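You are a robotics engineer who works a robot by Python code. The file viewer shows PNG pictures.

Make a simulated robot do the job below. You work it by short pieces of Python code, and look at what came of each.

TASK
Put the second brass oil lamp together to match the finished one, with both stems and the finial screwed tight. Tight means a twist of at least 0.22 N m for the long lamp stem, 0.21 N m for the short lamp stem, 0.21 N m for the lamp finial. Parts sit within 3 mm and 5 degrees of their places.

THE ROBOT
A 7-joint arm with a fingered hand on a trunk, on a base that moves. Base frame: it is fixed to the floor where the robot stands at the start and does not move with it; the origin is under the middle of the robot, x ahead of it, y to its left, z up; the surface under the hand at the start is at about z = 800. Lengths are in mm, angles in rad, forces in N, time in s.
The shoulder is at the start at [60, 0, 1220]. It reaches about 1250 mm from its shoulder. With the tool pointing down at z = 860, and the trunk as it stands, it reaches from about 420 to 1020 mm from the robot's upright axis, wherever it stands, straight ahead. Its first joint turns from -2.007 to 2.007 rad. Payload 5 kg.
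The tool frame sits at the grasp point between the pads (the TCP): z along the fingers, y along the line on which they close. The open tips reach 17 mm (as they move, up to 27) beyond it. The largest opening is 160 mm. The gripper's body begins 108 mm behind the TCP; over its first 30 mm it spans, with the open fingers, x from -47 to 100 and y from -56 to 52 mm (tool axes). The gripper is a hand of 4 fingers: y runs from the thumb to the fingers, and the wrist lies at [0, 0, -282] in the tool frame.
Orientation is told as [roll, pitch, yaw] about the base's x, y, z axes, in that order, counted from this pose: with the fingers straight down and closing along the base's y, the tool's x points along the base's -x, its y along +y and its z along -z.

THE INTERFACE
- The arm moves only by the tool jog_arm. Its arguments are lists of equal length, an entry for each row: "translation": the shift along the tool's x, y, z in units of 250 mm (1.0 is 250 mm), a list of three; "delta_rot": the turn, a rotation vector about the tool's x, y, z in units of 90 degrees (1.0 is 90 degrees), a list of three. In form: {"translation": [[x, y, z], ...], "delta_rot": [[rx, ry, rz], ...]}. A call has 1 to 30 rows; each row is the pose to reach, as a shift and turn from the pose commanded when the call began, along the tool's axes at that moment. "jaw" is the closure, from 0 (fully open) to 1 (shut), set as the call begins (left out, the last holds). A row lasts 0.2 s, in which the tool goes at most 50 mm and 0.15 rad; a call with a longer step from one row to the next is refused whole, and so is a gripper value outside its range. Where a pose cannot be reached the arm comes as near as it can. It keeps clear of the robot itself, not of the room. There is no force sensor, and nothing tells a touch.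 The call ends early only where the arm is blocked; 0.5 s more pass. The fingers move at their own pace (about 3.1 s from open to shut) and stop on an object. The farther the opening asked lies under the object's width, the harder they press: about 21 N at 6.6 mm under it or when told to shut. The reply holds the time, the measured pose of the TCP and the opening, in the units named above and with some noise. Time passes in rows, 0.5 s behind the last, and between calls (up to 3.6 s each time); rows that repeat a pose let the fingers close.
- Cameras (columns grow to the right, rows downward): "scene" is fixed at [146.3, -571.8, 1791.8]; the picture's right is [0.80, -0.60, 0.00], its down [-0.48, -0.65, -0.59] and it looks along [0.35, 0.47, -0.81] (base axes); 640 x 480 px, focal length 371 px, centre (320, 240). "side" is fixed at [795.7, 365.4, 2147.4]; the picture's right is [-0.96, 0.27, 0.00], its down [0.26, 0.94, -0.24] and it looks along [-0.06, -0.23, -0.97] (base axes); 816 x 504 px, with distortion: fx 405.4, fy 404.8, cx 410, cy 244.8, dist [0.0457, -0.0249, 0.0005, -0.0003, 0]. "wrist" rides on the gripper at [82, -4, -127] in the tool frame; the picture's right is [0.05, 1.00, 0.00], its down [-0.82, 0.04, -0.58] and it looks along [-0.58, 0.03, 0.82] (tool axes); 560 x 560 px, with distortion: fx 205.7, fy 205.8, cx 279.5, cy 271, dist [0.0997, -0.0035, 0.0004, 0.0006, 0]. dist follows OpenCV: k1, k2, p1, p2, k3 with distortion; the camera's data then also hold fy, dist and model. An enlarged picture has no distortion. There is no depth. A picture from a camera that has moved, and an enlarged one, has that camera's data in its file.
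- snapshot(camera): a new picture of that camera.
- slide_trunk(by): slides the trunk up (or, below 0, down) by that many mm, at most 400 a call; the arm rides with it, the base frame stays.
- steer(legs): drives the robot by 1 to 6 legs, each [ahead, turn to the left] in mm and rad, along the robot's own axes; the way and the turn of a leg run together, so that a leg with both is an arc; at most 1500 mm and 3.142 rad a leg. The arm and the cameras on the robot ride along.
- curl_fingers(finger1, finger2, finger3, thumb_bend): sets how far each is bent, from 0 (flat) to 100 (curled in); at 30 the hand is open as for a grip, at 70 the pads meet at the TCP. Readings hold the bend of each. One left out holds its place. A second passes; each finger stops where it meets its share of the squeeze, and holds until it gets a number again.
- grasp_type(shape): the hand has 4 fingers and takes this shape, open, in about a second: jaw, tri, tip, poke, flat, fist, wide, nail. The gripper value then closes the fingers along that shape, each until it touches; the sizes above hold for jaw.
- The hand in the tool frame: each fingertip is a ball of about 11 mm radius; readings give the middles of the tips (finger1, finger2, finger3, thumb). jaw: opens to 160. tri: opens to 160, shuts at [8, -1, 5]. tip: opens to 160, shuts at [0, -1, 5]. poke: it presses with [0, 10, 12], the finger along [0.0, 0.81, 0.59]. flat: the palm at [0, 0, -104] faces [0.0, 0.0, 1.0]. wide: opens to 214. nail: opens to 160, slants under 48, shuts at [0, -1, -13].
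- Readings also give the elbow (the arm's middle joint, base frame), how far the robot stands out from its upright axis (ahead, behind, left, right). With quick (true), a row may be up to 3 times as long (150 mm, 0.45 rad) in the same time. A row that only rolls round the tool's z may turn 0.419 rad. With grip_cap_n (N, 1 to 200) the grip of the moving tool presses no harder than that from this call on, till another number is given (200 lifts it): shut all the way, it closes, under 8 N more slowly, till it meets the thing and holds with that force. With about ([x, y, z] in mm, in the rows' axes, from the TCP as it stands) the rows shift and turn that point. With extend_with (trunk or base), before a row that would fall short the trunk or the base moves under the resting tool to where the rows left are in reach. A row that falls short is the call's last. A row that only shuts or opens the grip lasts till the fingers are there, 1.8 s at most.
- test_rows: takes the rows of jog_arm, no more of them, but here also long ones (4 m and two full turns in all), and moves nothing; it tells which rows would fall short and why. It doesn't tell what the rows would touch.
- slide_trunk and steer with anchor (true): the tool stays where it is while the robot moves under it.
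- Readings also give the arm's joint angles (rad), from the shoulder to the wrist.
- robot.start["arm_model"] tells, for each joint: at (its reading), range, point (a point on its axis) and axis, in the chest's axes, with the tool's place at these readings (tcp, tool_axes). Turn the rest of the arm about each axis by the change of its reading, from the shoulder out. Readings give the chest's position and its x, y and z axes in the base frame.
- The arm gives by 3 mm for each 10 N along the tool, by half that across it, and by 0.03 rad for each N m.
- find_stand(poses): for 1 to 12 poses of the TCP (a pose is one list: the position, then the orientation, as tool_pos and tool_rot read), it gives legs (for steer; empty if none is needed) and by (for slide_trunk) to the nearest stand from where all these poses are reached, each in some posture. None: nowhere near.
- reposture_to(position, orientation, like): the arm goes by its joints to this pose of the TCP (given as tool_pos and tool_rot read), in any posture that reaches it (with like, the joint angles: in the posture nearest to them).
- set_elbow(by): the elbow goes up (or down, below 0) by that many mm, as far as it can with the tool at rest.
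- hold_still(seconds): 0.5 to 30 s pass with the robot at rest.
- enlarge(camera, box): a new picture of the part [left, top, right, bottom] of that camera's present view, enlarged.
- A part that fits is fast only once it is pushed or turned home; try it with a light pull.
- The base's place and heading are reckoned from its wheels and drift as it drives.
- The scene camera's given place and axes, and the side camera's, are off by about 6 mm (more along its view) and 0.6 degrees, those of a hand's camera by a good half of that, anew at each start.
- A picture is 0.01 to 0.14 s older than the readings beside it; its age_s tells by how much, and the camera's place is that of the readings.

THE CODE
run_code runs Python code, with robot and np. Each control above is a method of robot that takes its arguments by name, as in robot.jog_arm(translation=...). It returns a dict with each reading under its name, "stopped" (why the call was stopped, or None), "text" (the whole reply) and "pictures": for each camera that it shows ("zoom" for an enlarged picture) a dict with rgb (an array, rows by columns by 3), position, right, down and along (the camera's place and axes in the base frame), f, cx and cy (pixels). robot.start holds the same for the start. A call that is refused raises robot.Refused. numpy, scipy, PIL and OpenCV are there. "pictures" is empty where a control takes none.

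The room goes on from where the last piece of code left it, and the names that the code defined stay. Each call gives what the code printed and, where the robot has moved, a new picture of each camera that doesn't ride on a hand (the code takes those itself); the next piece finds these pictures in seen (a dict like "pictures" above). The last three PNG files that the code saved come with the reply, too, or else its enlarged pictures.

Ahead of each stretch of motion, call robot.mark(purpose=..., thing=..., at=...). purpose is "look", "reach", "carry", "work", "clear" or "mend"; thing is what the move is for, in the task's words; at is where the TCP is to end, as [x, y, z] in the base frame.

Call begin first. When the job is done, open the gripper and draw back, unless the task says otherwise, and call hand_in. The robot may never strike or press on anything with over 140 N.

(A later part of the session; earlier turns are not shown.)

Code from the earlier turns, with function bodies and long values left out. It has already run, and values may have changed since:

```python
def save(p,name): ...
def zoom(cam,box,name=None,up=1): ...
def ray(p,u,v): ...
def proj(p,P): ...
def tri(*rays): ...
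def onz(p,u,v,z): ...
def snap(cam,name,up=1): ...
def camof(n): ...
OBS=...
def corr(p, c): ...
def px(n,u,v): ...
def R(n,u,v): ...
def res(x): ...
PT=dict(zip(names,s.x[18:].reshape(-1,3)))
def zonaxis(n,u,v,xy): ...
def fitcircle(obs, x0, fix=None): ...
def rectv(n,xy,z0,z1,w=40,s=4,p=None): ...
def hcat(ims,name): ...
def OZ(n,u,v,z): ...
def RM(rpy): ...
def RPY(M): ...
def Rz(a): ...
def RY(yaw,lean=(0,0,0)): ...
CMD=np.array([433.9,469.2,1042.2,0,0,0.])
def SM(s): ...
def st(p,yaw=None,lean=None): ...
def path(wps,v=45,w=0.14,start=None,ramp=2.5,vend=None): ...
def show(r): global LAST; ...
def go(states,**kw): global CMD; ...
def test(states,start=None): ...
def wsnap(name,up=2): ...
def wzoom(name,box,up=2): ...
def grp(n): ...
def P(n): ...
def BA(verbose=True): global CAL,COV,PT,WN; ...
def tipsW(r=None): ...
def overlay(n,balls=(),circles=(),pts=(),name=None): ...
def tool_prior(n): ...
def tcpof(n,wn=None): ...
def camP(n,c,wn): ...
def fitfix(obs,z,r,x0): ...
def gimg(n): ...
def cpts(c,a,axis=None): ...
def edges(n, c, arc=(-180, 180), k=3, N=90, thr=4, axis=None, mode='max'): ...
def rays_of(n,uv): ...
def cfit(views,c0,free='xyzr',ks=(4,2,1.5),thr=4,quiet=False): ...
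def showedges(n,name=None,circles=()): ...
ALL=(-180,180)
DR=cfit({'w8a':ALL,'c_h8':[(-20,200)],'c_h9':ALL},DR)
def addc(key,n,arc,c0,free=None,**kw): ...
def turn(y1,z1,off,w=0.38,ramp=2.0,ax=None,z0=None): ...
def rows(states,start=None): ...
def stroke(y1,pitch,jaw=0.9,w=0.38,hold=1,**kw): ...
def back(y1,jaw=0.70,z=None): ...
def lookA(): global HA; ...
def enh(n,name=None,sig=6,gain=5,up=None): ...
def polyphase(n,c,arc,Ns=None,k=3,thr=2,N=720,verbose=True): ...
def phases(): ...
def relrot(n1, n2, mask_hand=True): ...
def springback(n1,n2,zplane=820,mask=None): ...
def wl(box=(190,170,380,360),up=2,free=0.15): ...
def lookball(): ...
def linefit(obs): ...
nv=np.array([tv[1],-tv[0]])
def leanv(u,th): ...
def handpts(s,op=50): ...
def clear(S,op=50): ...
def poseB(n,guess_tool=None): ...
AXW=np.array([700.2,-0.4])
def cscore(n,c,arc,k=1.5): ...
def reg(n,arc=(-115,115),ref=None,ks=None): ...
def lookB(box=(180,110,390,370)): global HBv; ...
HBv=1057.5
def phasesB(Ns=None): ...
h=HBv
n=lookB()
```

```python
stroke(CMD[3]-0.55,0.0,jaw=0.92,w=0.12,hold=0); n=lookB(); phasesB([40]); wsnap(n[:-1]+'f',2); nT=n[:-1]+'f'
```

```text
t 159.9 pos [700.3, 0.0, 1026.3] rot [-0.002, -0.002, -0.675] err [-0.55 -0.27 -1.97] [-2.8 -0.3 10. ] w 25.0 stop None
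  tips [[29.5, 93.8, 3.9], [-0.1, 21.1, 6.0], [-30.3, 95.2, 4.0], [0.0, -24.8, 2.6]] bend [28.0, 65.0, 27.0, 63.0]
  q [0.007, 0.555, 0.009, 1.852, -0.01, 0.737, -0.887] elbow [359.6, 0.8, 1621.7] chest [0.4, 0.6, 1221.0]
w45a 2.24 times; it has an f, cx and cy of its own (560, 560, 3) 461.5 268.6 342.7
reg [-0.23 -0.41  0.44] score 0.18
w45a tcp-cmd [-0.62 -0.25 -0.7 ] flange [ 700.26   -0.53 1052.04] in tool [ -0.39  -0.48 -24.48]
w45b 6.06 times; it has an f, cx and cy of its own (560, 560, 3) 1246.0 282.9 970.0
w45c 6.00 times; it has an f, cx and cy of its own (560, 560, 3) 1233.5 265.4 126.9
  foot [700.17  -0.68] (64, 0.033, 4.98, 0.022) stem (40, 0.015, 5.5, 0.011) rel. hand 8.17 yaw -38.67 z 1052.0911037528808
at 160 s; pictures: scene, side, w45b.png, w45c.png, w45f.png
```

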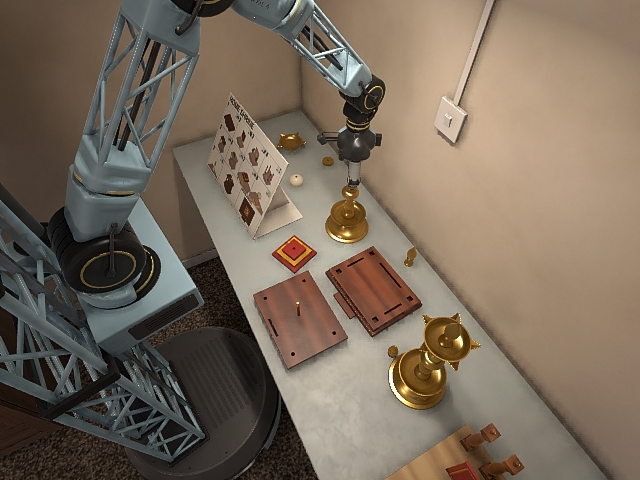

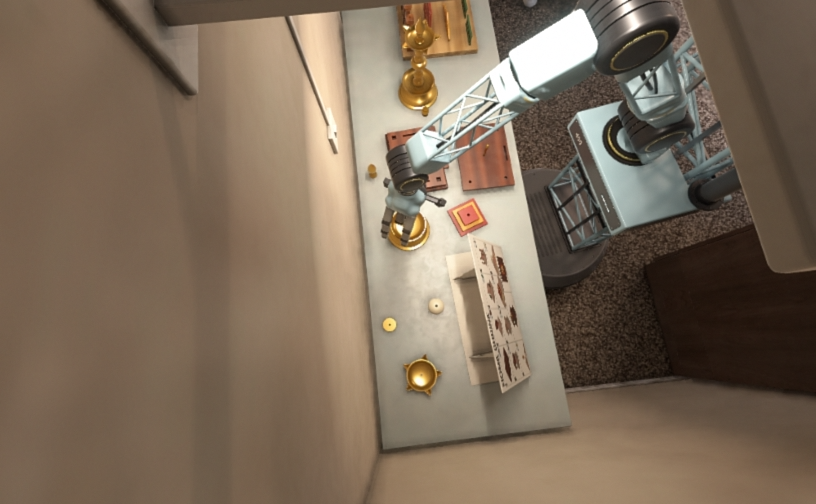

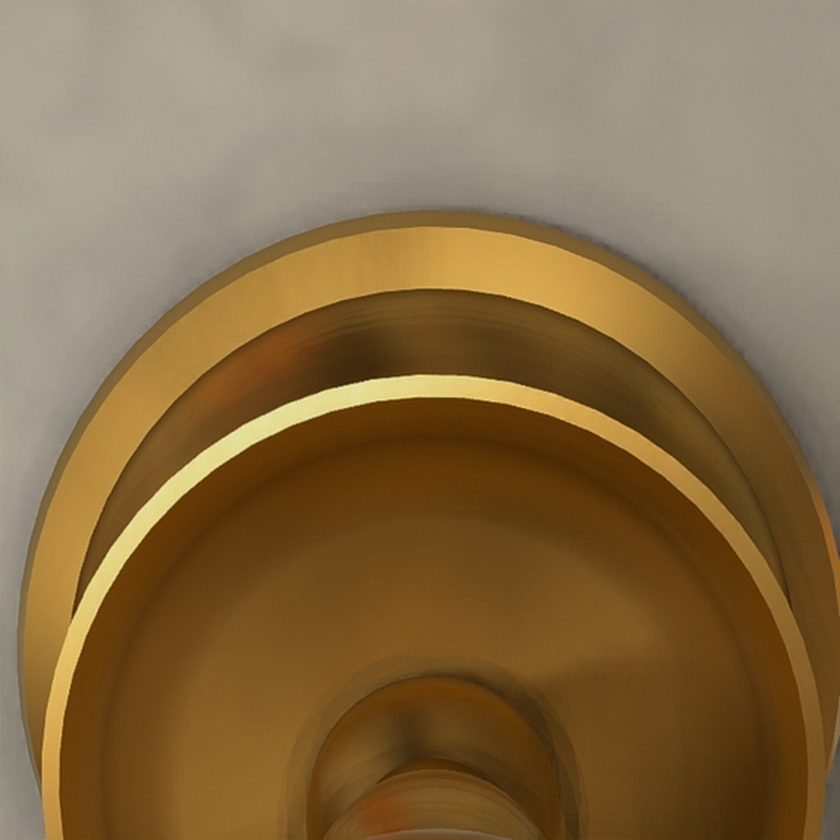

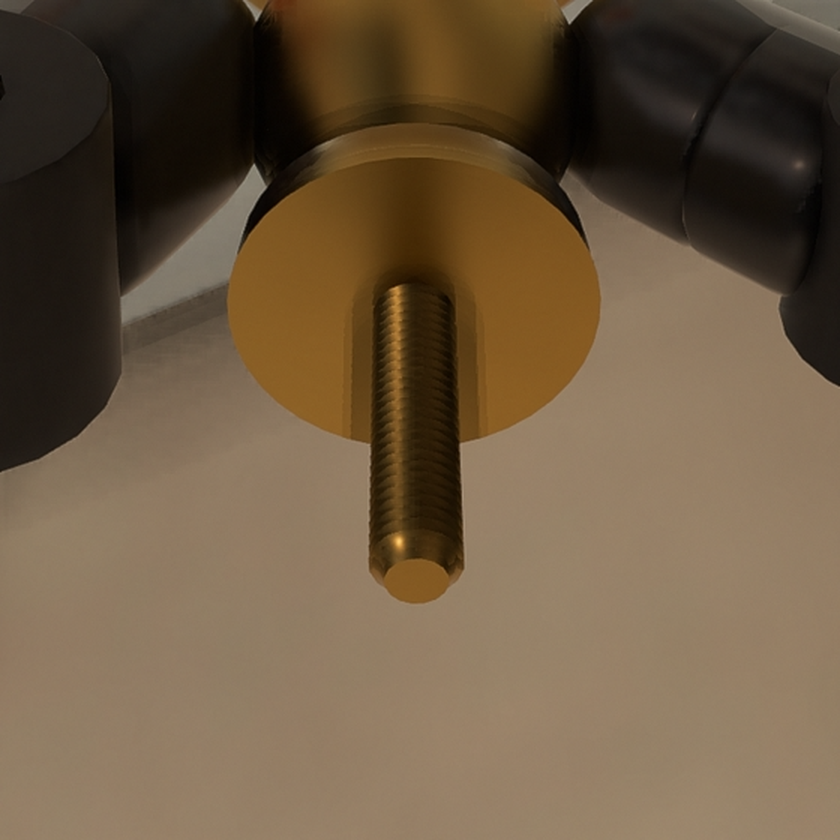

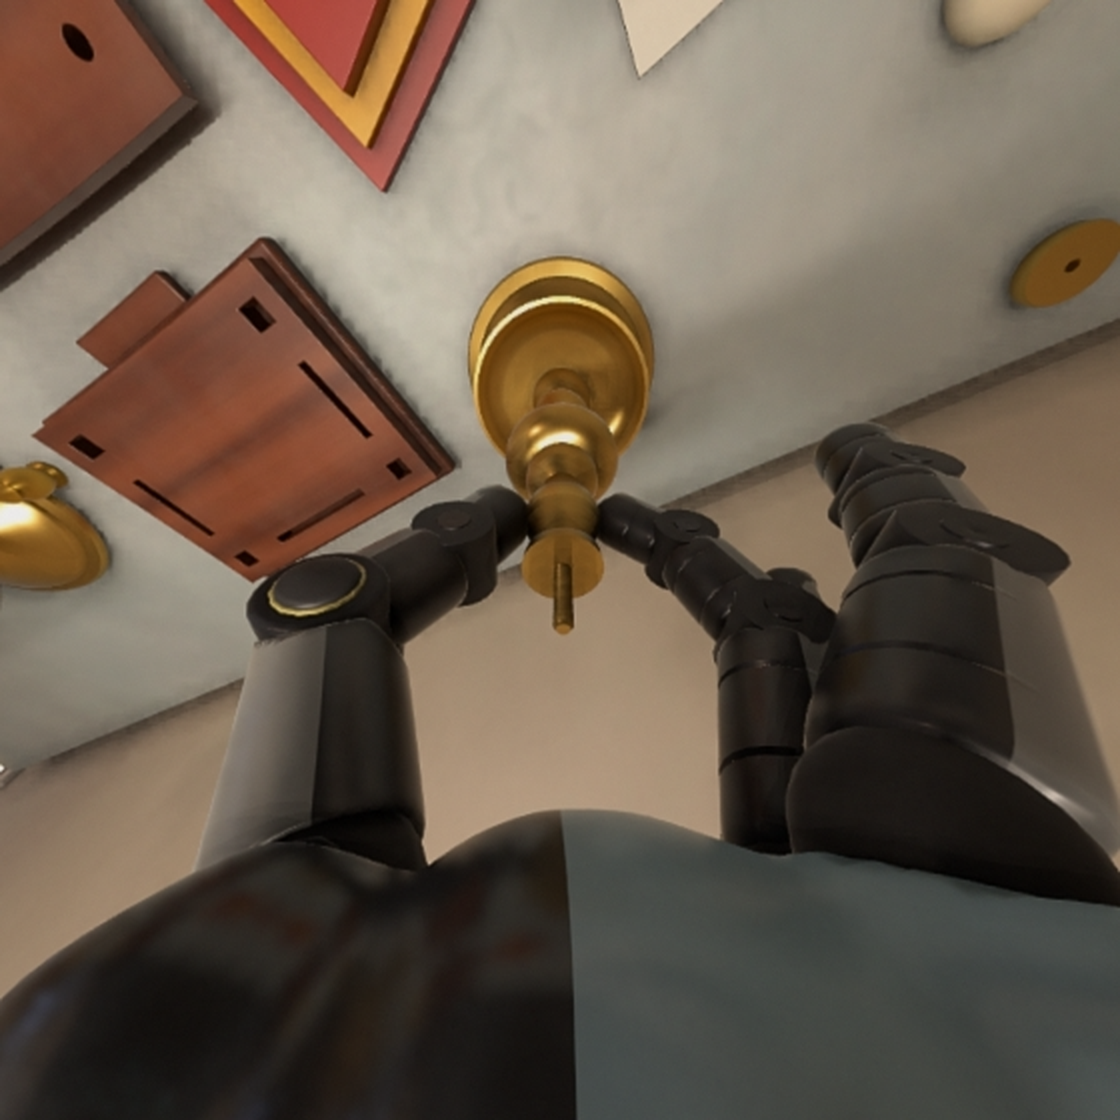

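```python
stroke(CMD[3]-0.55,0.0,jaw=0.92,w=0.12,hold=0); n=lookB(); phasesB([40]); wsnap(n[:-1]+'f',2); nT=n[:-1]+'f'
```

```text
t 161.5 pos [699.8, 0.5, 1026.2] rot [-0.003, 0.001, -1.221] err [-0.97  0.29 -2.07] [-0.1  3.2 14. ] w 25.2 stop None
  tips [[29.5, 93.8, 3.9], [-0.2, 21.2, 6.0], [-30.3, 95.2, 4.0], [0.0, -24.8, 2.6]] bend [28.0, 65.0, 27.0, 63.0]
  q [-0.108, 0.559, -0.14, 1.852, 0.11, 0.742, -0.44] elbow [358.6, 27.7, 1619.2] chest [0.4, 0.8, 1221.2]
w46a 2.24 times; it has an f, cx and cy of its own (560, 560, 3) 461.5 268.6 342.7
reg [0.74 0.48 0.71] score 0.17
w46a tcp-cmd [-0.9   0.34 -0.93] flange [ 700.12   -0.63 1052.  ] in tool [ -1.18  -0.25 -24.65]
w46b 6.06 times; it has an f, cx and cy of its own (560, 560, 3) 1246.0 282.9 970.0
w46c 6.00 times; it has an f, cx and cy of its own (560, 560, 3) 1233.5 265.4 126.9
  foot [700.17  -0.64] (64, 0.034, 4.99, 0.017) stem (40, 0.015, 8.44, 0.019) rel. hand 6.42 yaw -69.98 z 1051.9234690326318
at 161 s; pictures: scene, side, w46b.png, w46c.png, w46f.png
```

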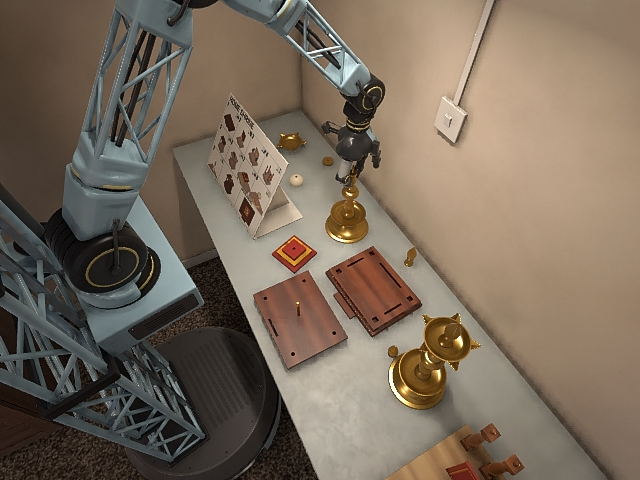

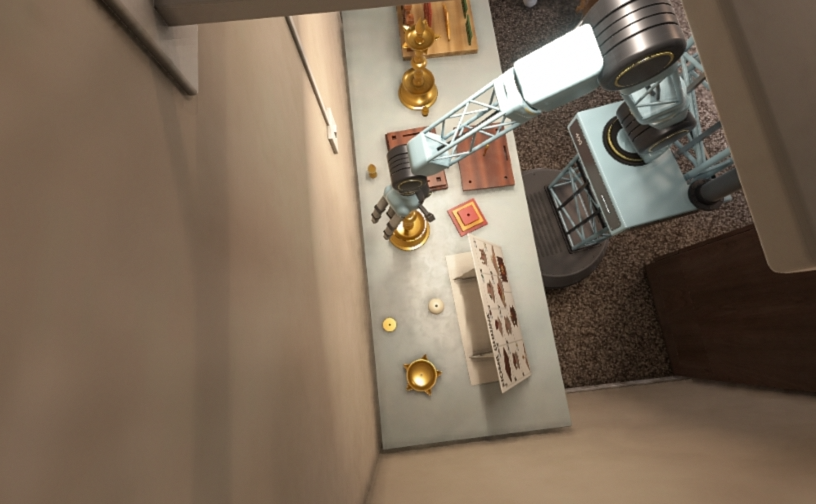

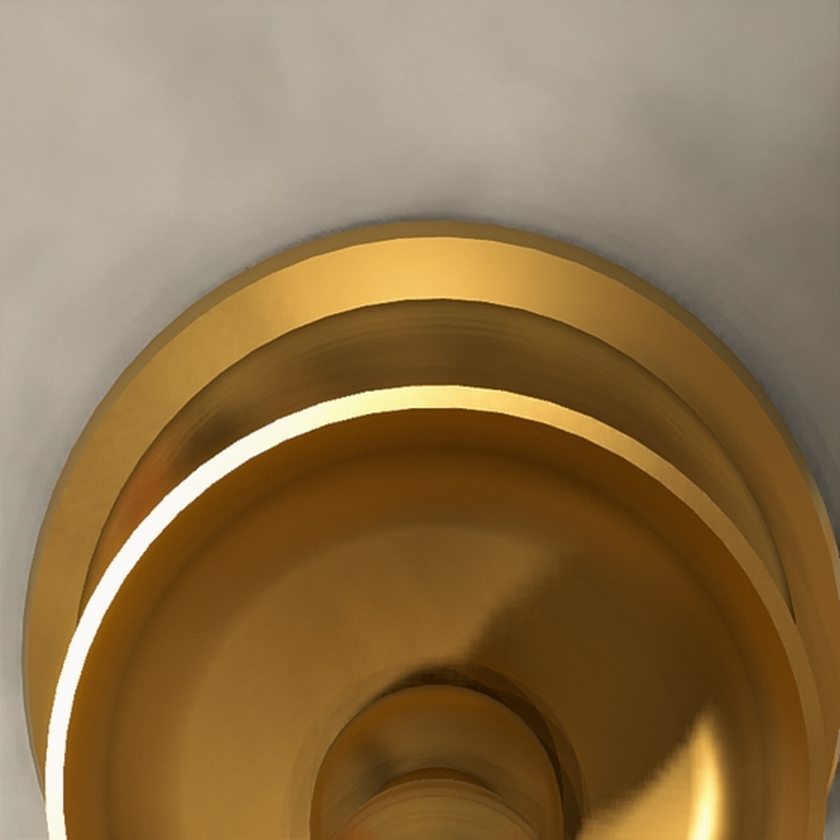

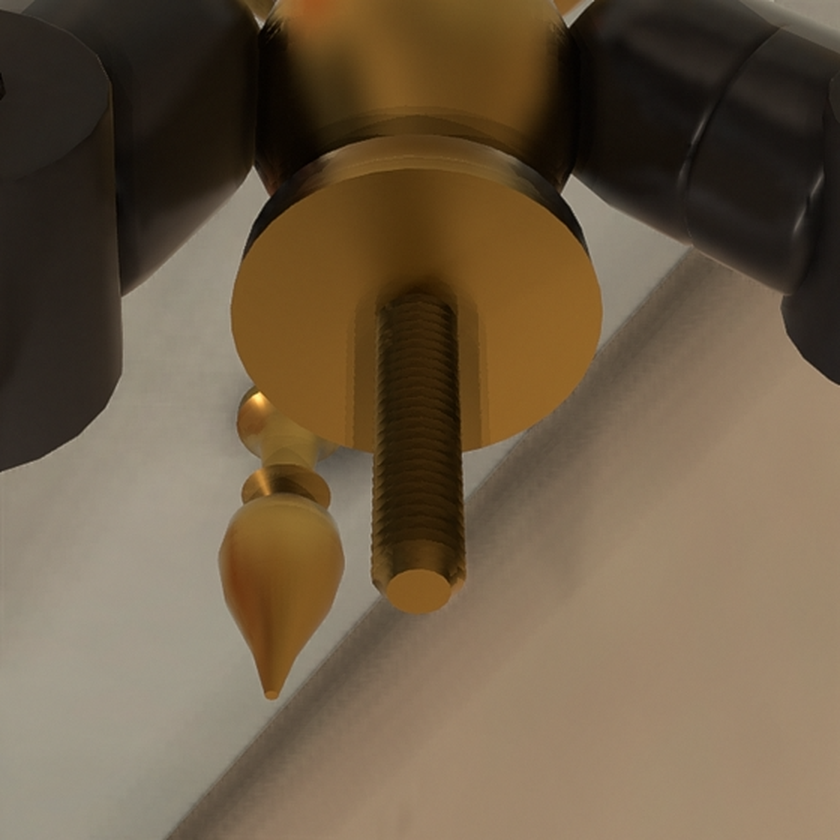

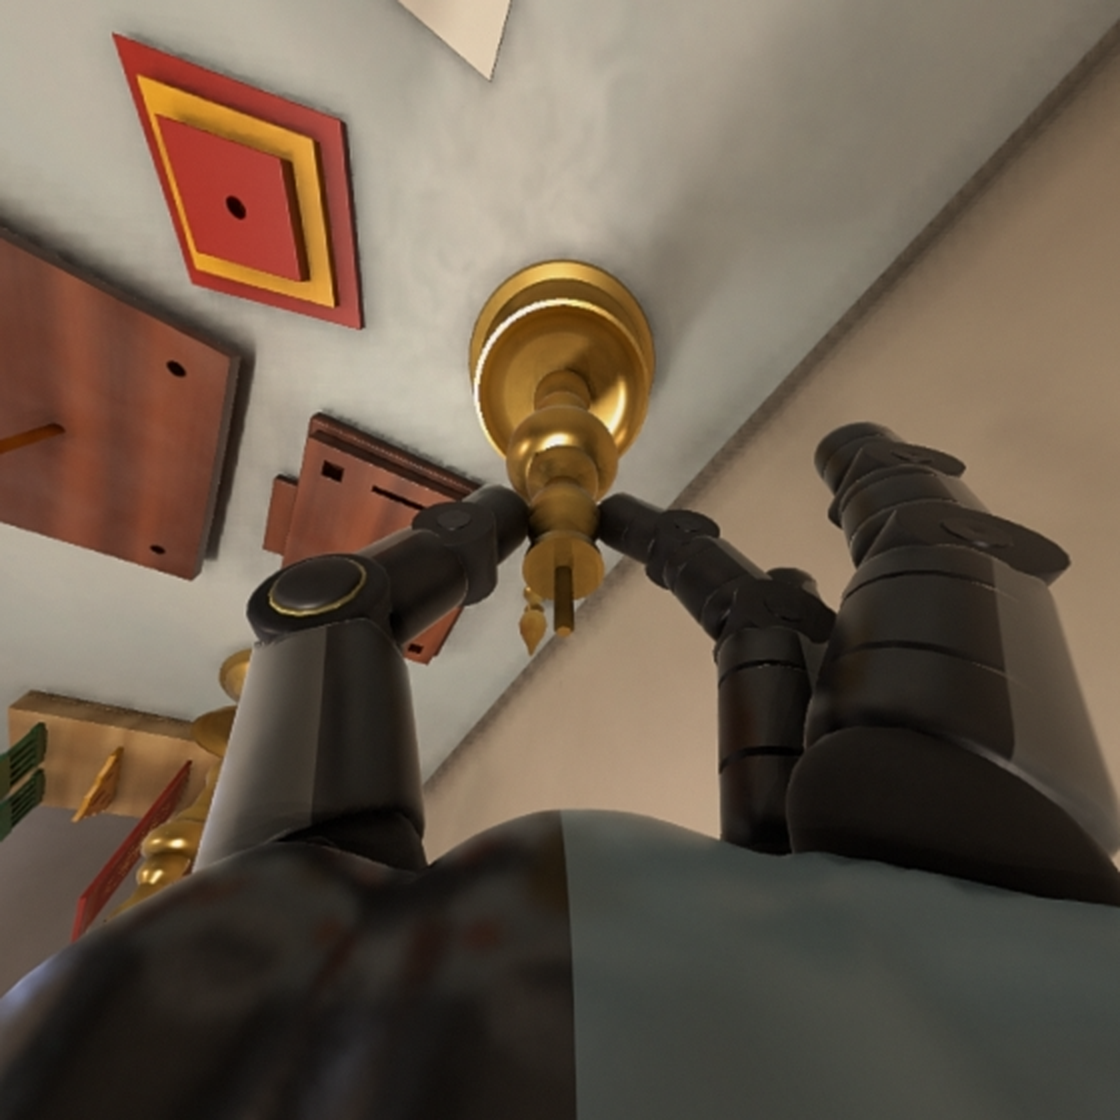

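```python
robot.mark(purpose='clear',thing='short lamp stem',at=CMD[:3].tolist())
r=go([CMD.copy()],jaw=0.61); n=lookB(); phasesB([40]); wsnap(n[:-1]+'f',2)
m=np.zeros((560,560),np.uint8); m[:235]=255; m[235:420,:100]=255; m[110:290,225:340]=0; m[195:,395:]=0
springback(nT,n[:-1]+'f',mask=m)
```

```text
t 163.4 pos [699.3, 0.6, 1028.1] rot [-0.005, 0.003, -1.234] err [-1.47  0.39 -0.17] [1.2 5.7 1. ] w 62.6 stop None
  tips [[30.0, 125.5, -15.6], [0.0, 41.4, 6.4], [-30.5, 124.6, -15.2], [-0.4, -44.4, 3.3]] bend [1.0, 55.0, 3.0, 54.0]
  q [-0.11, 0.557, -0.143, 1.854, 0.112, 0.742, -0.431] elbow [359.4, 26.4, 1620.9] chest [0.3, 0.6, 1221.2]
w47a 2.24 times; it has an f, cx and cy of its own (560, 560, 3) 461.5 268.6 342.7
reg [ 0.36 -1.12 -0.48] score 0.2
w47a tcp-cmd [-1.33 -0.88 -0.4 ] flange [ 700.52   -1.11 1051.95] in tool [ -0.72   0.77 -24.09]
w47b 6.06 times; it has an f, cx and cy of its own (560, 560, 3) 1246.0 282.9 970.0
w47c 6.00 times; it has an f, cx and cy of its own (560, 560, 3) 1233.5 265.4 126.9
  foot [700.01  -0.53] (64, 0.033, 5.03, 0.018) stem (40, 0.016, 0.47, 0.014) rel. hand 8.13 yaw -70.66 z 1051.9726825270845
moved [-1.03 -0.83  1.06] turned mrad [ -1.34  -2.26 -12.52] n 80 med 0.15 -> twist N m 0.42
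at 163 s; pictures: scene, side, w47b.png, w47c.png, w47f.png
```

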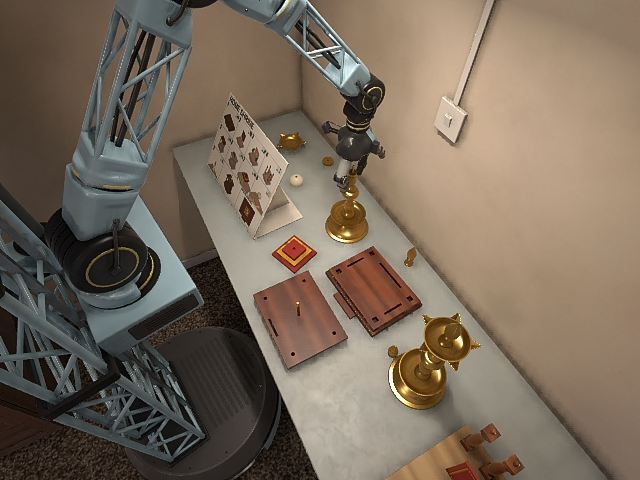

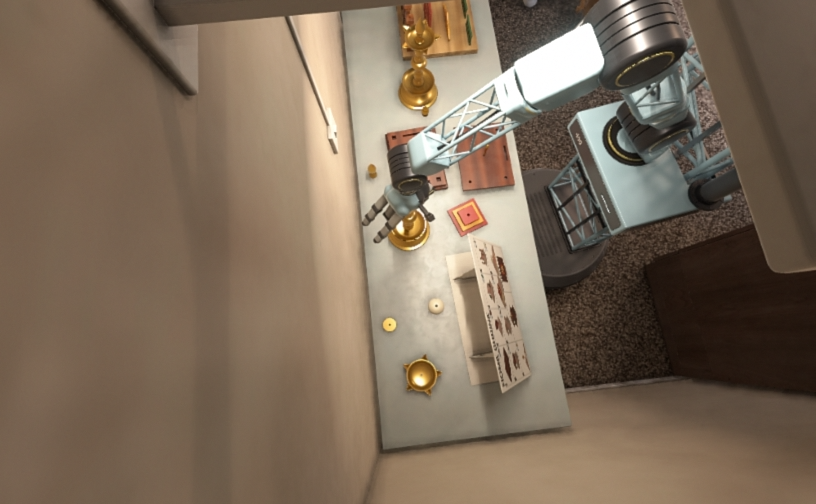

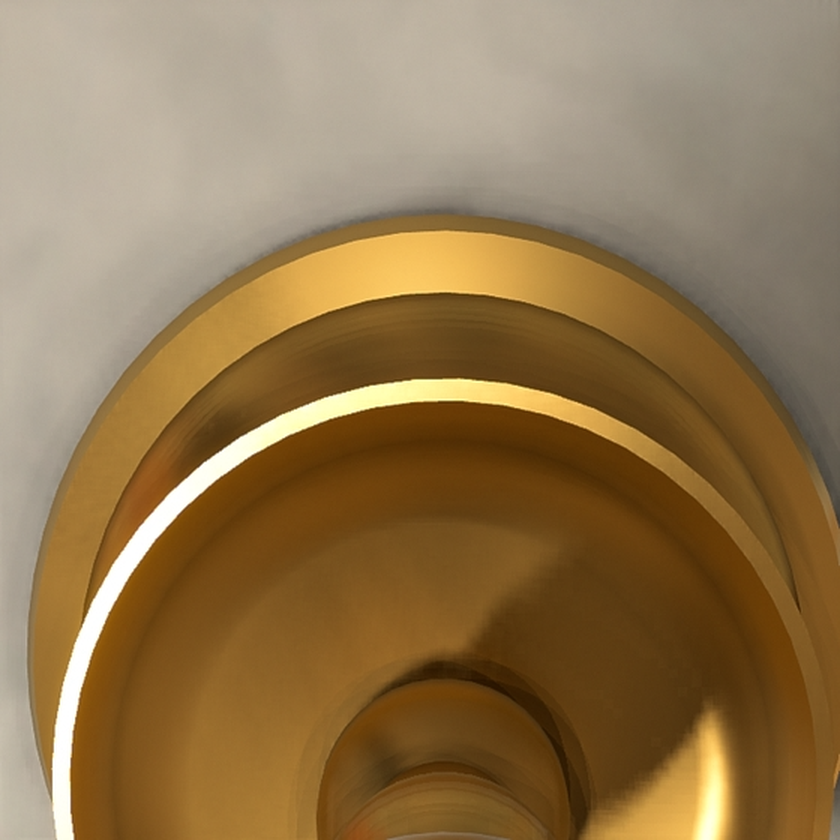

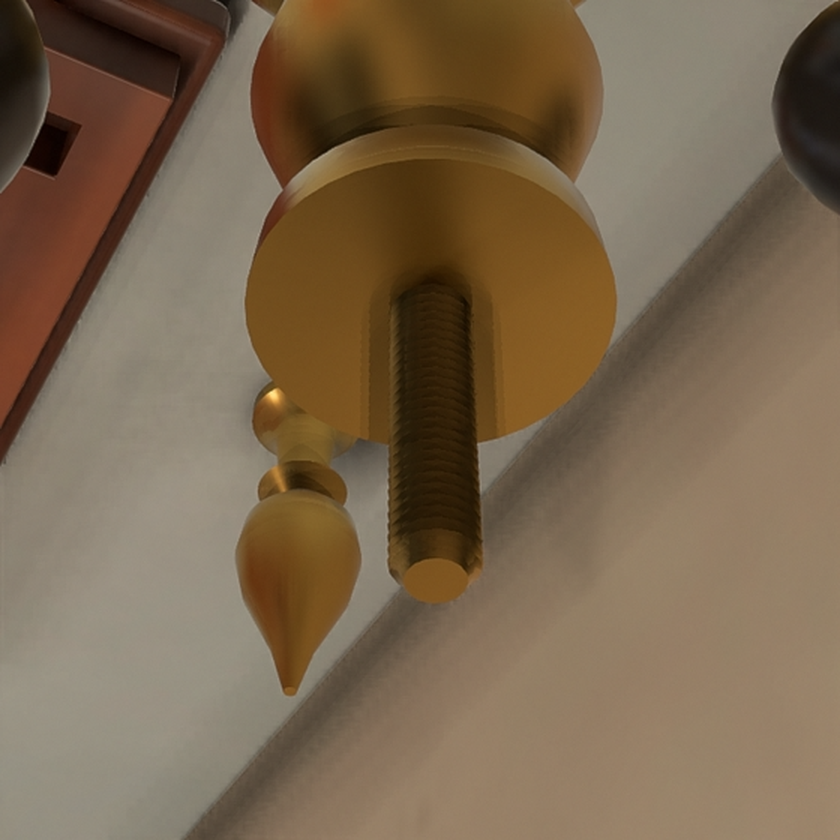

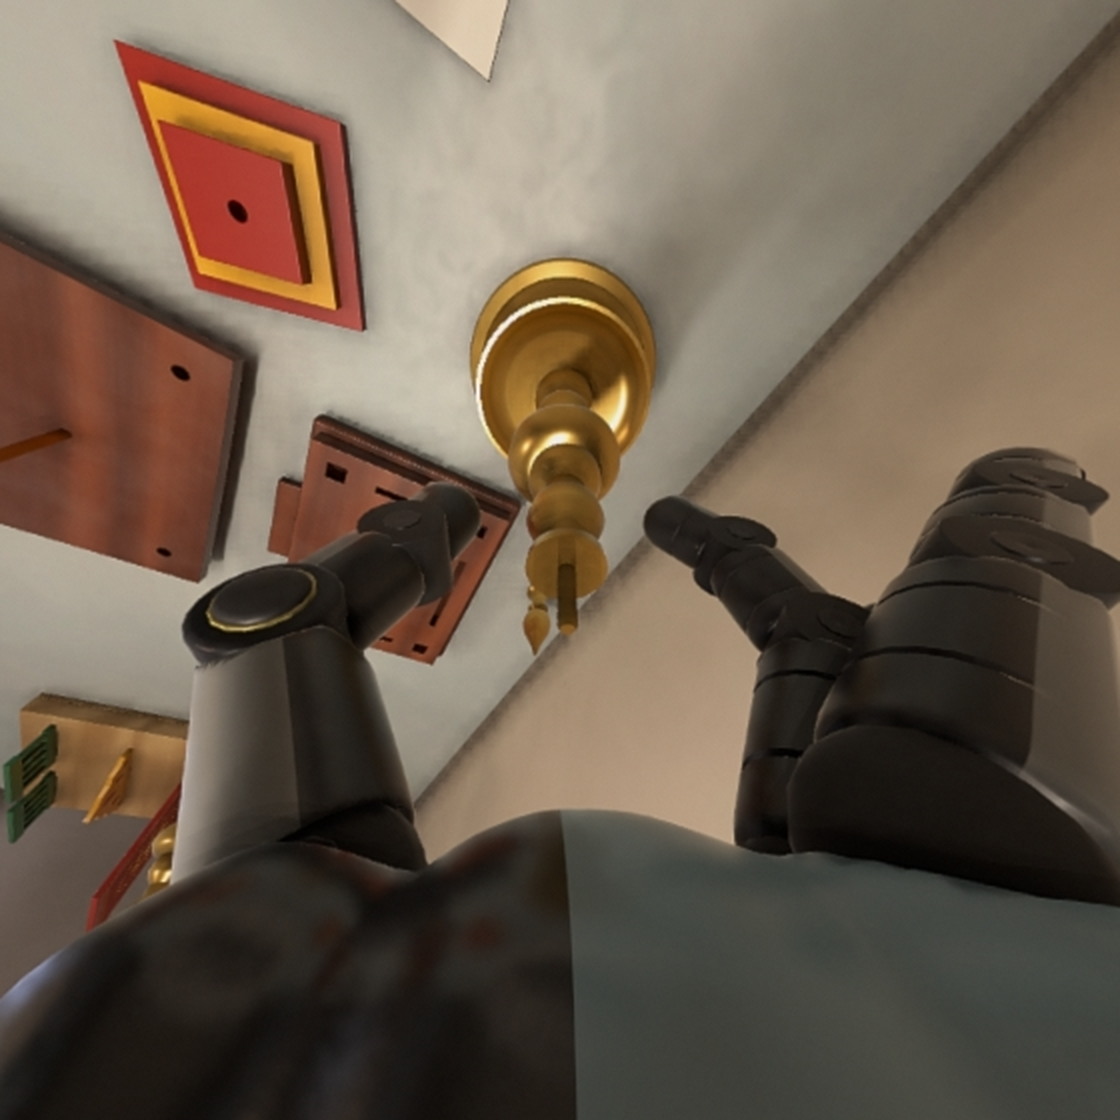

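```python
OBS['ring'].append(('w45f',1072,266)); OBS['fintip'].append(('w47c',290,691)); OBS['pyh'].append(('w47f',238,210)); OBS['h1'].append(('w47f',180,372))
for m in ['w47a','w45a']: addc('drim',m,(-120,120),DR,ks=(2,1.5))
BA(False); print(PT['ring'],PT['drim'],PT['fintip'],PT['star'],PT['flB']); dzc=PT['drim'][2]-DR[2]; DR[:3]=PT['drim']; print('dz',dzc)
RG=cfit({'s_b':ALL,'c_mid':ALL},np.r_[PT['ring'],21.1],ks=(3,2,1.5),thr=2)
YR=-0.155; TR=np.r_[RG[:2]+[0.8,0.5],821.0]
S=path([st([703,45,1035],-1.15),st([770,170,985],-0.6),st([832,280,900],YR),st(TR,YR)],v=36)
def lampclear(S,op0,op1,top):
    best=99
    for i,s in enumerate(S):
        op=max(op1,op0-10.5*(i+2)) if op1<op0 else min(op1,op0+10.5*i); M=SM(s); k=63+(op-47)*0.33
        pts=[([0,-k,-58],17),([0,-op/2-13,4],13),([0,-(k+op/2+13)/2,-27],15)]+[([x,op/2+11,6],11) for x in(-30,0,30)]+[([x,k,-50],14) for x in(-30,0,30)]
        for p,r in pts:
            q=s[:3]+M@np.array(p,float); d=np.hypot(np.linalg.norm(q[:2]-AXW),max(0,q[2]-top))-r-28; best=min(best,d)
    print('lamp clearance',round(best,1))
lampclear(S,160,62,1079)
def wallclear(S,op):
    best=(99,)
    for i,s in enumerate(S):
        M=SM(s); k=63+(op-47)*0.33
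        for nm,p,r in [('thumb',[0,-k,-58],15),('f3',[-30,op/2+11,6],12),('f3k',[-30,k,-50],15),('f1k',[30,k,-50],15),('f1',[30,op/2+11,6],12),('box',[-48,0,-125],13),('cam',[85,-4,-130],20),('wrist',[0,0,-282],58)]:
            d=862.5-nv@(s[:3]+M@np.array(p,float))[:2]-r
            if d<best[0]: best=(round(d,1),nm,i)
    print('wall',best)
wallclear(S[:6],140); wallclear(S[6:],80); test(S)
```

```text
{'scene': array([ 1.93, -3.51, -0.9 ,  0.25,  0.39, -0.32]), 'side': array([ 1.3 ,  2.4 ,  2.18,  0.05, -0.06, -0.1 ]), 'wrist': array([-1.58, -1.39, -3.14, -0.18,  0.  ,  0.06])} sd wrist [0.27 1.17 1.6  0.06 0.06 0.06] cost 26.9 n 147
[842.86 291.71 814.63] [699.96  -0.33 874.8 ] [ 765.89 -231.07  891.19] [785.9  467.28 803.61] [882.2  579.02 870.45]
dz 0.0812172440366794
  circle [843.02 291.78 814.5   21.03] n 176 med 0.15
lamp clearance 23.0
wall (np.float64(48.4), 'f3k', 5)
wall (np.float64(11.8), 'box', 8)
15 every row is in reach
fingertips at the last pose, as now bent (base frame): [[833.0, 420.0, 835.0], [849.0, 333.0, 814.0], [892.0, 410.0, 835.0], [836.0, 249.0, 816.0]]
at 163 s; pictures: scene, side
```

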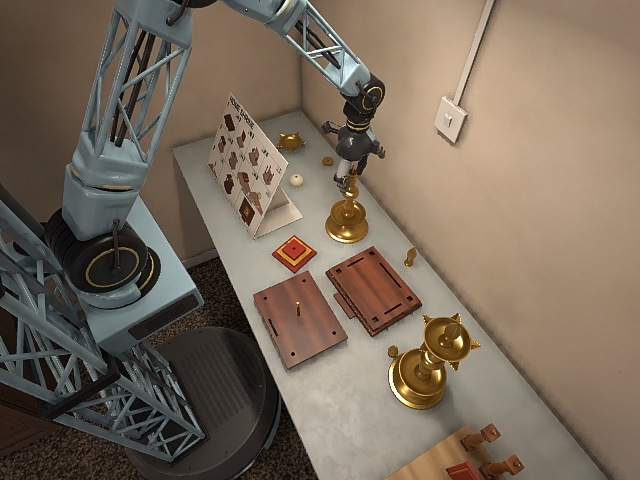

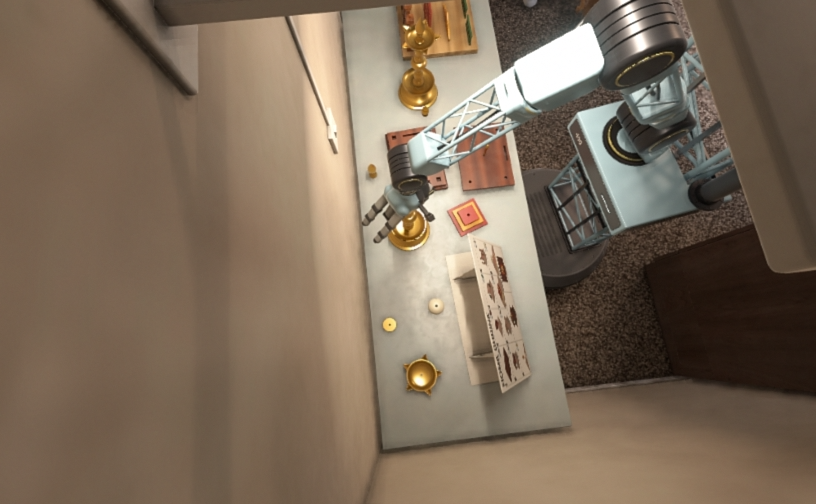

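```python
robot.mark(purpose='clear',thing='short lamp stem',at=CMD[:3].tolist())
r=robot.grasp_type(shape='jaw'); show(r)
S=path([st([703,45,1035],-1.15),st([765,170,985],-0.6),st([828,282,890],YR),st(TR,YR)],v=36)
robot.mark(purpose='reach',thing='flat lamp ring',at=TR.tolist())
r=go(S,jaw=0.61)
n=wl((200,180,360,340)); wsnap(n[:-1]+'f',1.5); t,M=tcpof(n)
c=cfit({n:ALL},RG,'xyz',ks=(8,4,2,1.5),thr=2); print('ring top in tool',M.T@(c[:3]-t),'tcp-cmd',t+RG[:3]-c[:3]-CMD[:3])
rectv(n,c[:2],775,845,30,10).save('rr.png')
```

```text
t 164.3 pos [699.3, 0.5, 1028.1] rot [-0.005, 0.003, -1.234] err [-1.47  0.29 -0.17] [1.2 5.7 1. ] w 159.6 stop None
  tips [[30.2, 91.2, 6.3], [0.6, 86.5, 7.9], [-29.0, 92.2, 5.1], [0.2, -89.1, 6.0]] bend [29.0, 32.0, 29.0, 31.0]
  q [-0.11, 0.559, -0.143, 1.854, 0.112, 0.742, -0.431] elbow [359.4, 26.4, 1620.9] chest [0.3, 0.6, 1221.2]
t 167.5 pos [843.5, 294.1, 819.2] rot [0.0, 0.004, -0.154] err [-0.32  1.82 -1.8 ] [0.6 4.  1. ] w 62.0 stop None
  tips [[29.7, 41.3, 6.2], [0.5, 40.7, 6.1], [-30.5, 40.8, 5.7], [-0.6, -44.5, 4.2]] bend [55.0, 55.0, 55.0, 54.0]
  q [-0.297, 1.152, 0.113, 1.18, -0.14, 0.82, -0.977] elbow [511.7, 140.7, 1384.4] chest [0.3, 0.6, 1220.8]
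w48a 3.55 times; it has an f, cx and cy of its own (560, 560, 3) 730.7 278.4 317.4
  circle [842.97 292.15 814.68  21.03] n 90 med 0.12
ring top in tool [ 0.52 -1.33  4.98] tcp-cmd [-0.07  0.74 -1.52]
at 168 s; pictures: scene, side, w48a.png, w48f.png, rr.png
```

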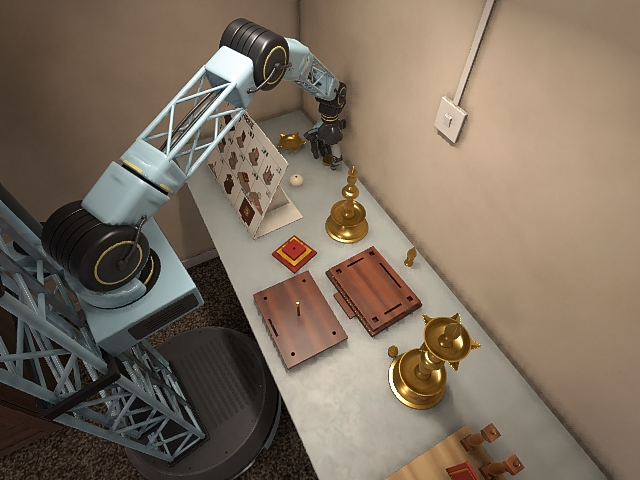

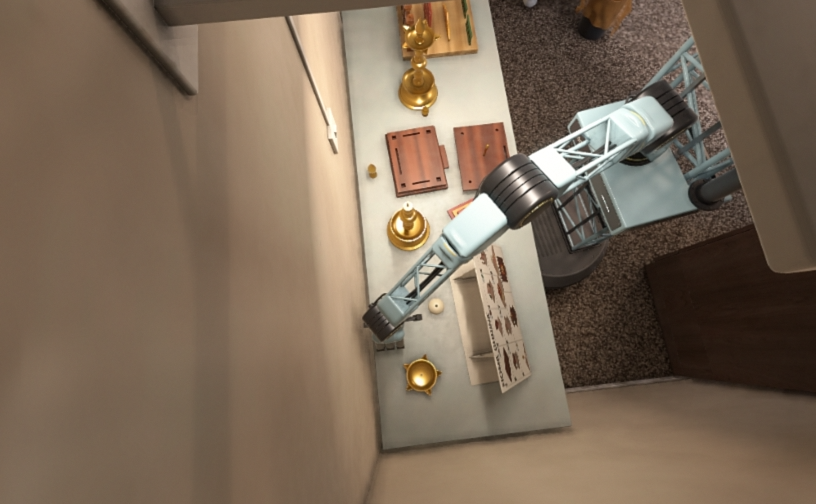

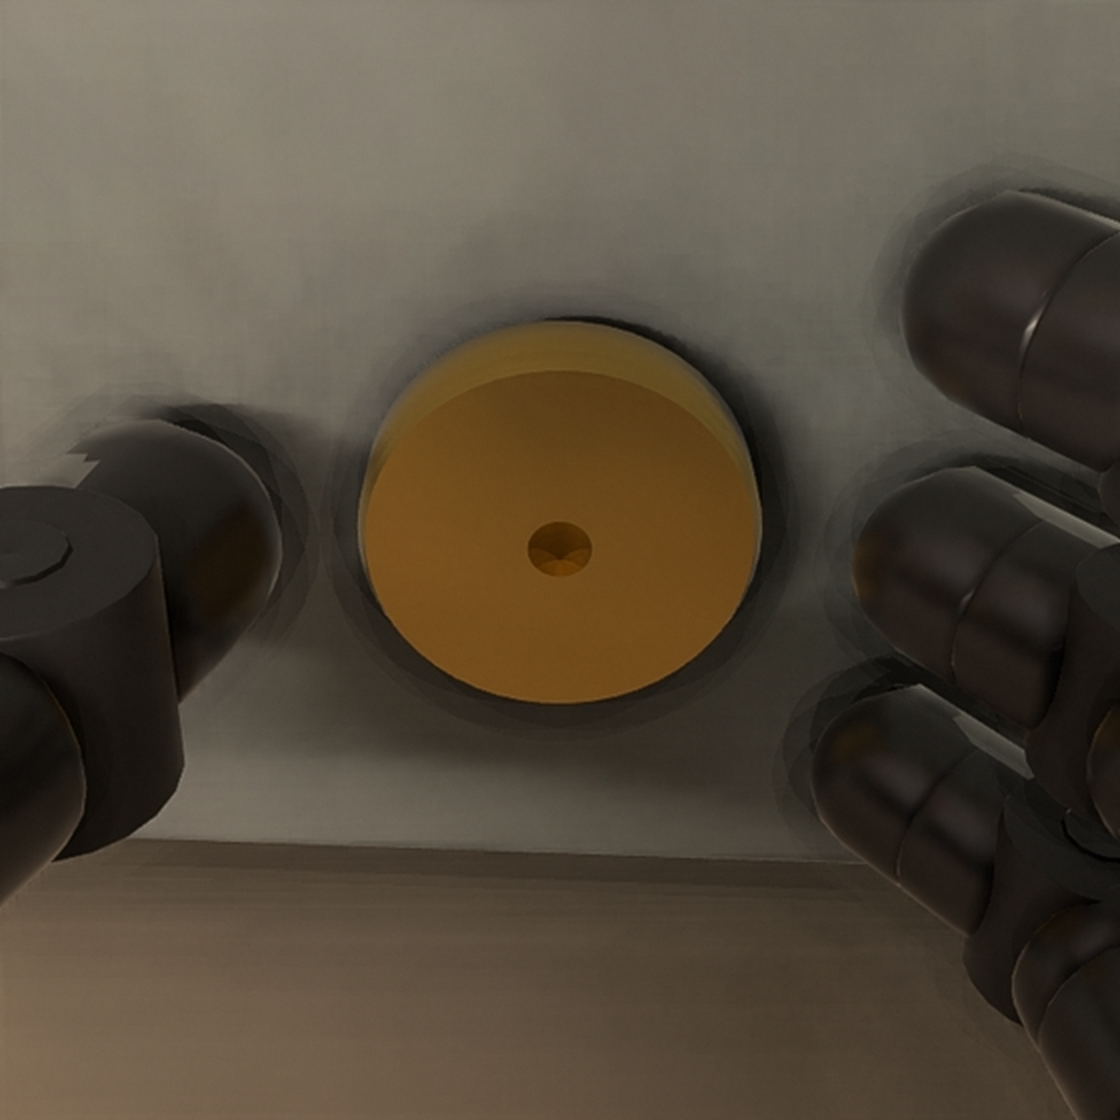

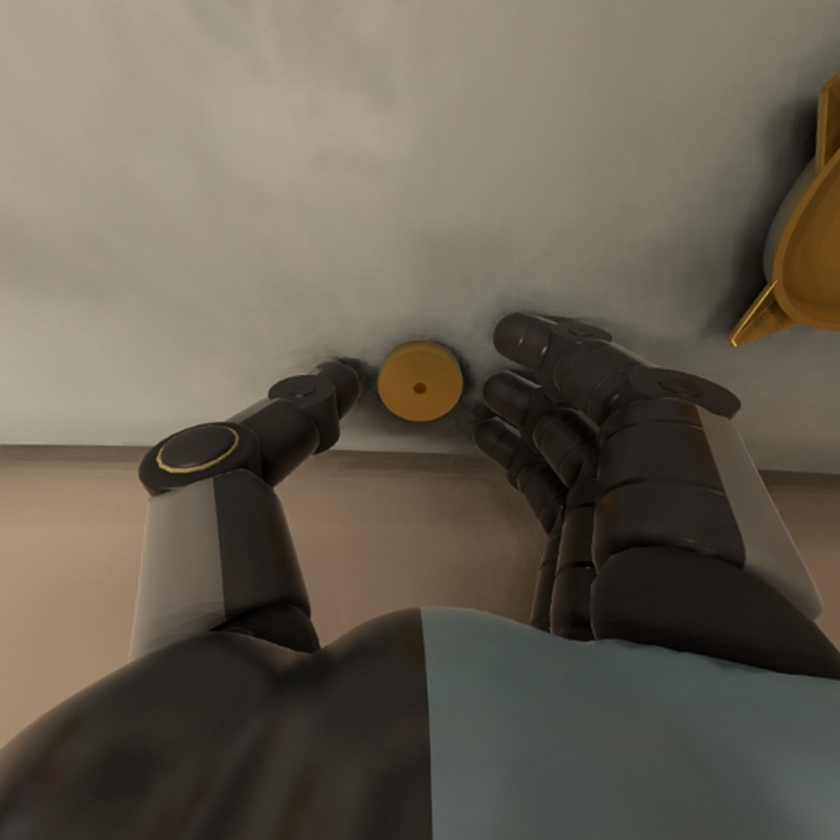

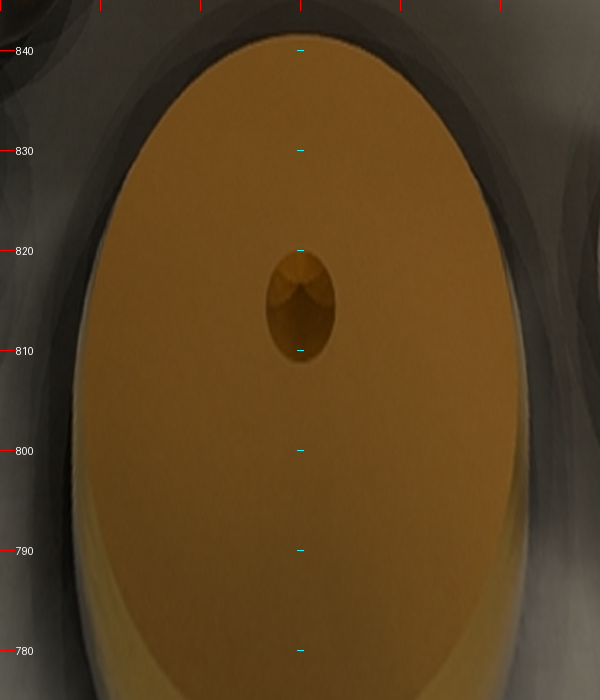

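```python
print(CMD)
print(LAST['tool_pos'],LAST['fingertips'],LAST['bend'])
wsnap('w48f',1.5)
n=wl((200,180,360,340),1.5)
print({k:np.round(v,1) for k,v in PT.items()})
```

```text
[843.82 292.28 821.    -0.15   0.     0.  ]
[843.5, 294.1, 819.2] [[29.7, 41.3, 6.2], [0.5, 40.7, 6.1], [-30.5, 40.8, 5.7], [-0.6, -44.5, 4.2]] [55.0, 55.0, 55.0, 54.0]
w49a 3.55 times; it has an f, cx and cy of its own (560, 560, 3) 730.7 278.4 317.4
{'reftip': array([ 525.1, -502.2, 1159.5]), 'smalltip': array([ 522.1, -413.6,  852.7]), 'fintip': array([ 765.9, -231.1,  891.2]), 'h1': array([ 450.1, -102.1,  832.8]), 'h2': array([327.7, -83.1, 832.7]), 'h3': array([ 422.3, -284.2,  832.7]), 'h4': array([ 299.7, -265.3,  832.7]), 'rod': array([ 375.1, -183.7,  907.2]), 'dish': array([ 314. , -390.8,  802.8]), 'stud0': array([700.2,  -0.5, 874.7]), 'ball': array([770.8, 140.8, 824.6]), 'studA': array([668.6, 175.4, 929.6]), 'white': array([682.5, 275.4, 830.7]), 'ring': array([842.9, 291.7, 814.6]), 'star': array([785.9, 467.3, 803.6]), 'studB': array([882.2, 579. , 895.8]), 'cardTN': array([ 563.2,  124.9, 1065.9]), 'cardTF': array([ 604.2,  542. , 1066. ]), 'cardBF': array([454.9, 557.4, 805.9]), 'cardBN': array([413.2, 139.6, 806.4]), 'cardbase': array([604.3, 120.6, 802.8]), 'roofc': array([ 268. , -288.4,  831.7]), 'pyh': array([492. ,  11.3, 834.8]), 'py1': array([533.1,  71.5, 810.4]), 'py2': array([552.2, -29.6, 810.4]), 'py3': array([451.3, -49.2, 810.3]), 'held5': array([685.5, -72.2, 909.7]), 'held6': array([699.5,  -1.5, 880.9]), 'drim': array([700. ,  -0.3, 874.8]), 'flA': array([668.6, 175.4, 895.7]), 'flB': array([882.2, 579. , 870.5])}
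at 168 s; pictures: w48f.png, w49a.png
```

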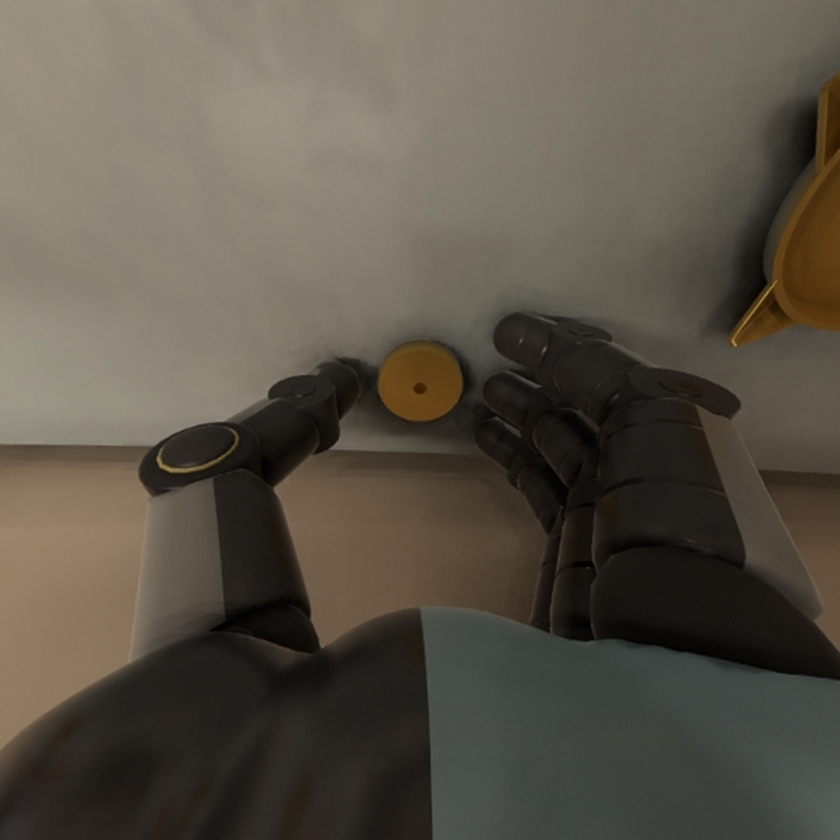

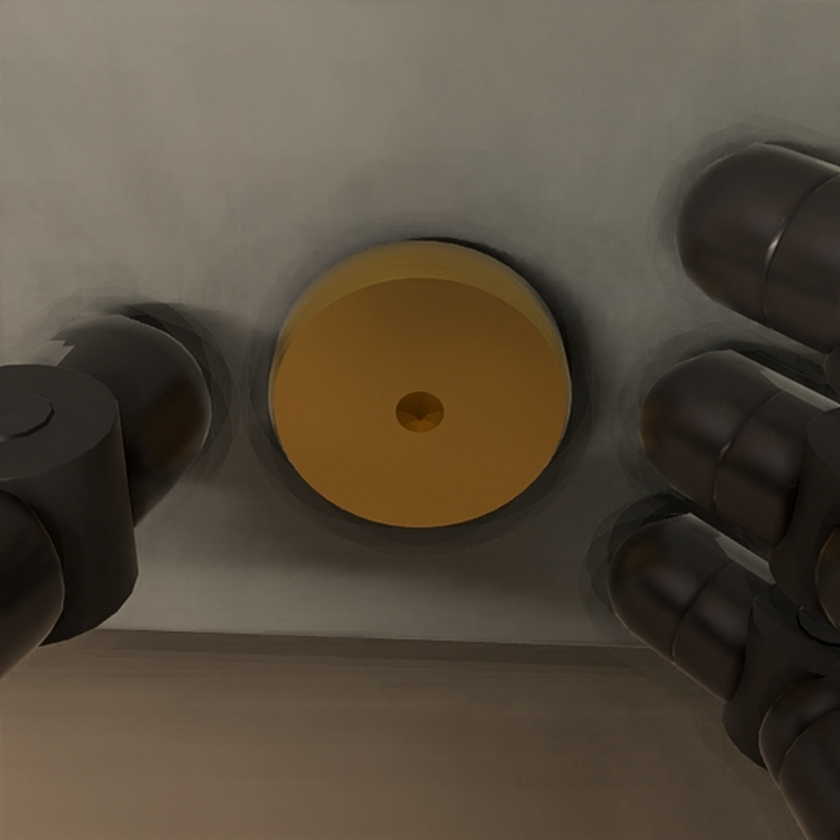

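```python
s=st([843.8,292.5,819.0])
robot.mark(purpose='reach',thing='flat brass ring',at=s[:3].tolist())
r=go([s])
r=go([s]*3,jaw=0.81)
n=wl((200,180,360,340),1.5)
```

```text
t 168.2 pos [844.8, 292.0, 819.2] rot [0.002, 0.003, -0.154] err [ 1.  -0.5  0.2] [2.4 2.7 1. ] w 62.0 stop None
  tips [[29.7, 41.3, 6.2], [0.5, 40.7, 6.1], [-30.5, 40.8, 5.7], [-0.6, -44.5, 4.2]] bend [55.0, 55.0, 55.0, 54.0]
  q [-0.295, 1.15, 0.113, 1.183, -0.14, 0.815, -0.977] elbow [509.6, 143.3, 1387.1] chest [0.1, 0.5, 1220.9]
t 169.5 pos [845.0, 292.2, 819.1] rot [0.003, 0.001, -0.157] err [ 1.2 -0.3  0.1] [ 3.1  0.5 -2. ] w 35.4 stop None
  tips [[30.6, 18.2, 4.0], [0.1, 33.6, 6.6], [-30.0, 20.2, 4.9], [0.0, -26.8, 3.1]] bend [66.0, 58.0, 66.0, 61.0]
  q [-0.293, 1.15, 0.115, 1.185, -0.14, 0.813, -0.977] elbow [514.7, 142.4, 1387.9] chest [0.1, 0.3, 1220.8]
w50a 3.55 times; it has an f, cx and cy of its own (560, 560, 3) 730.7 278.4 317.4
at 169 s; pictures: scene, side, w50a.png
```

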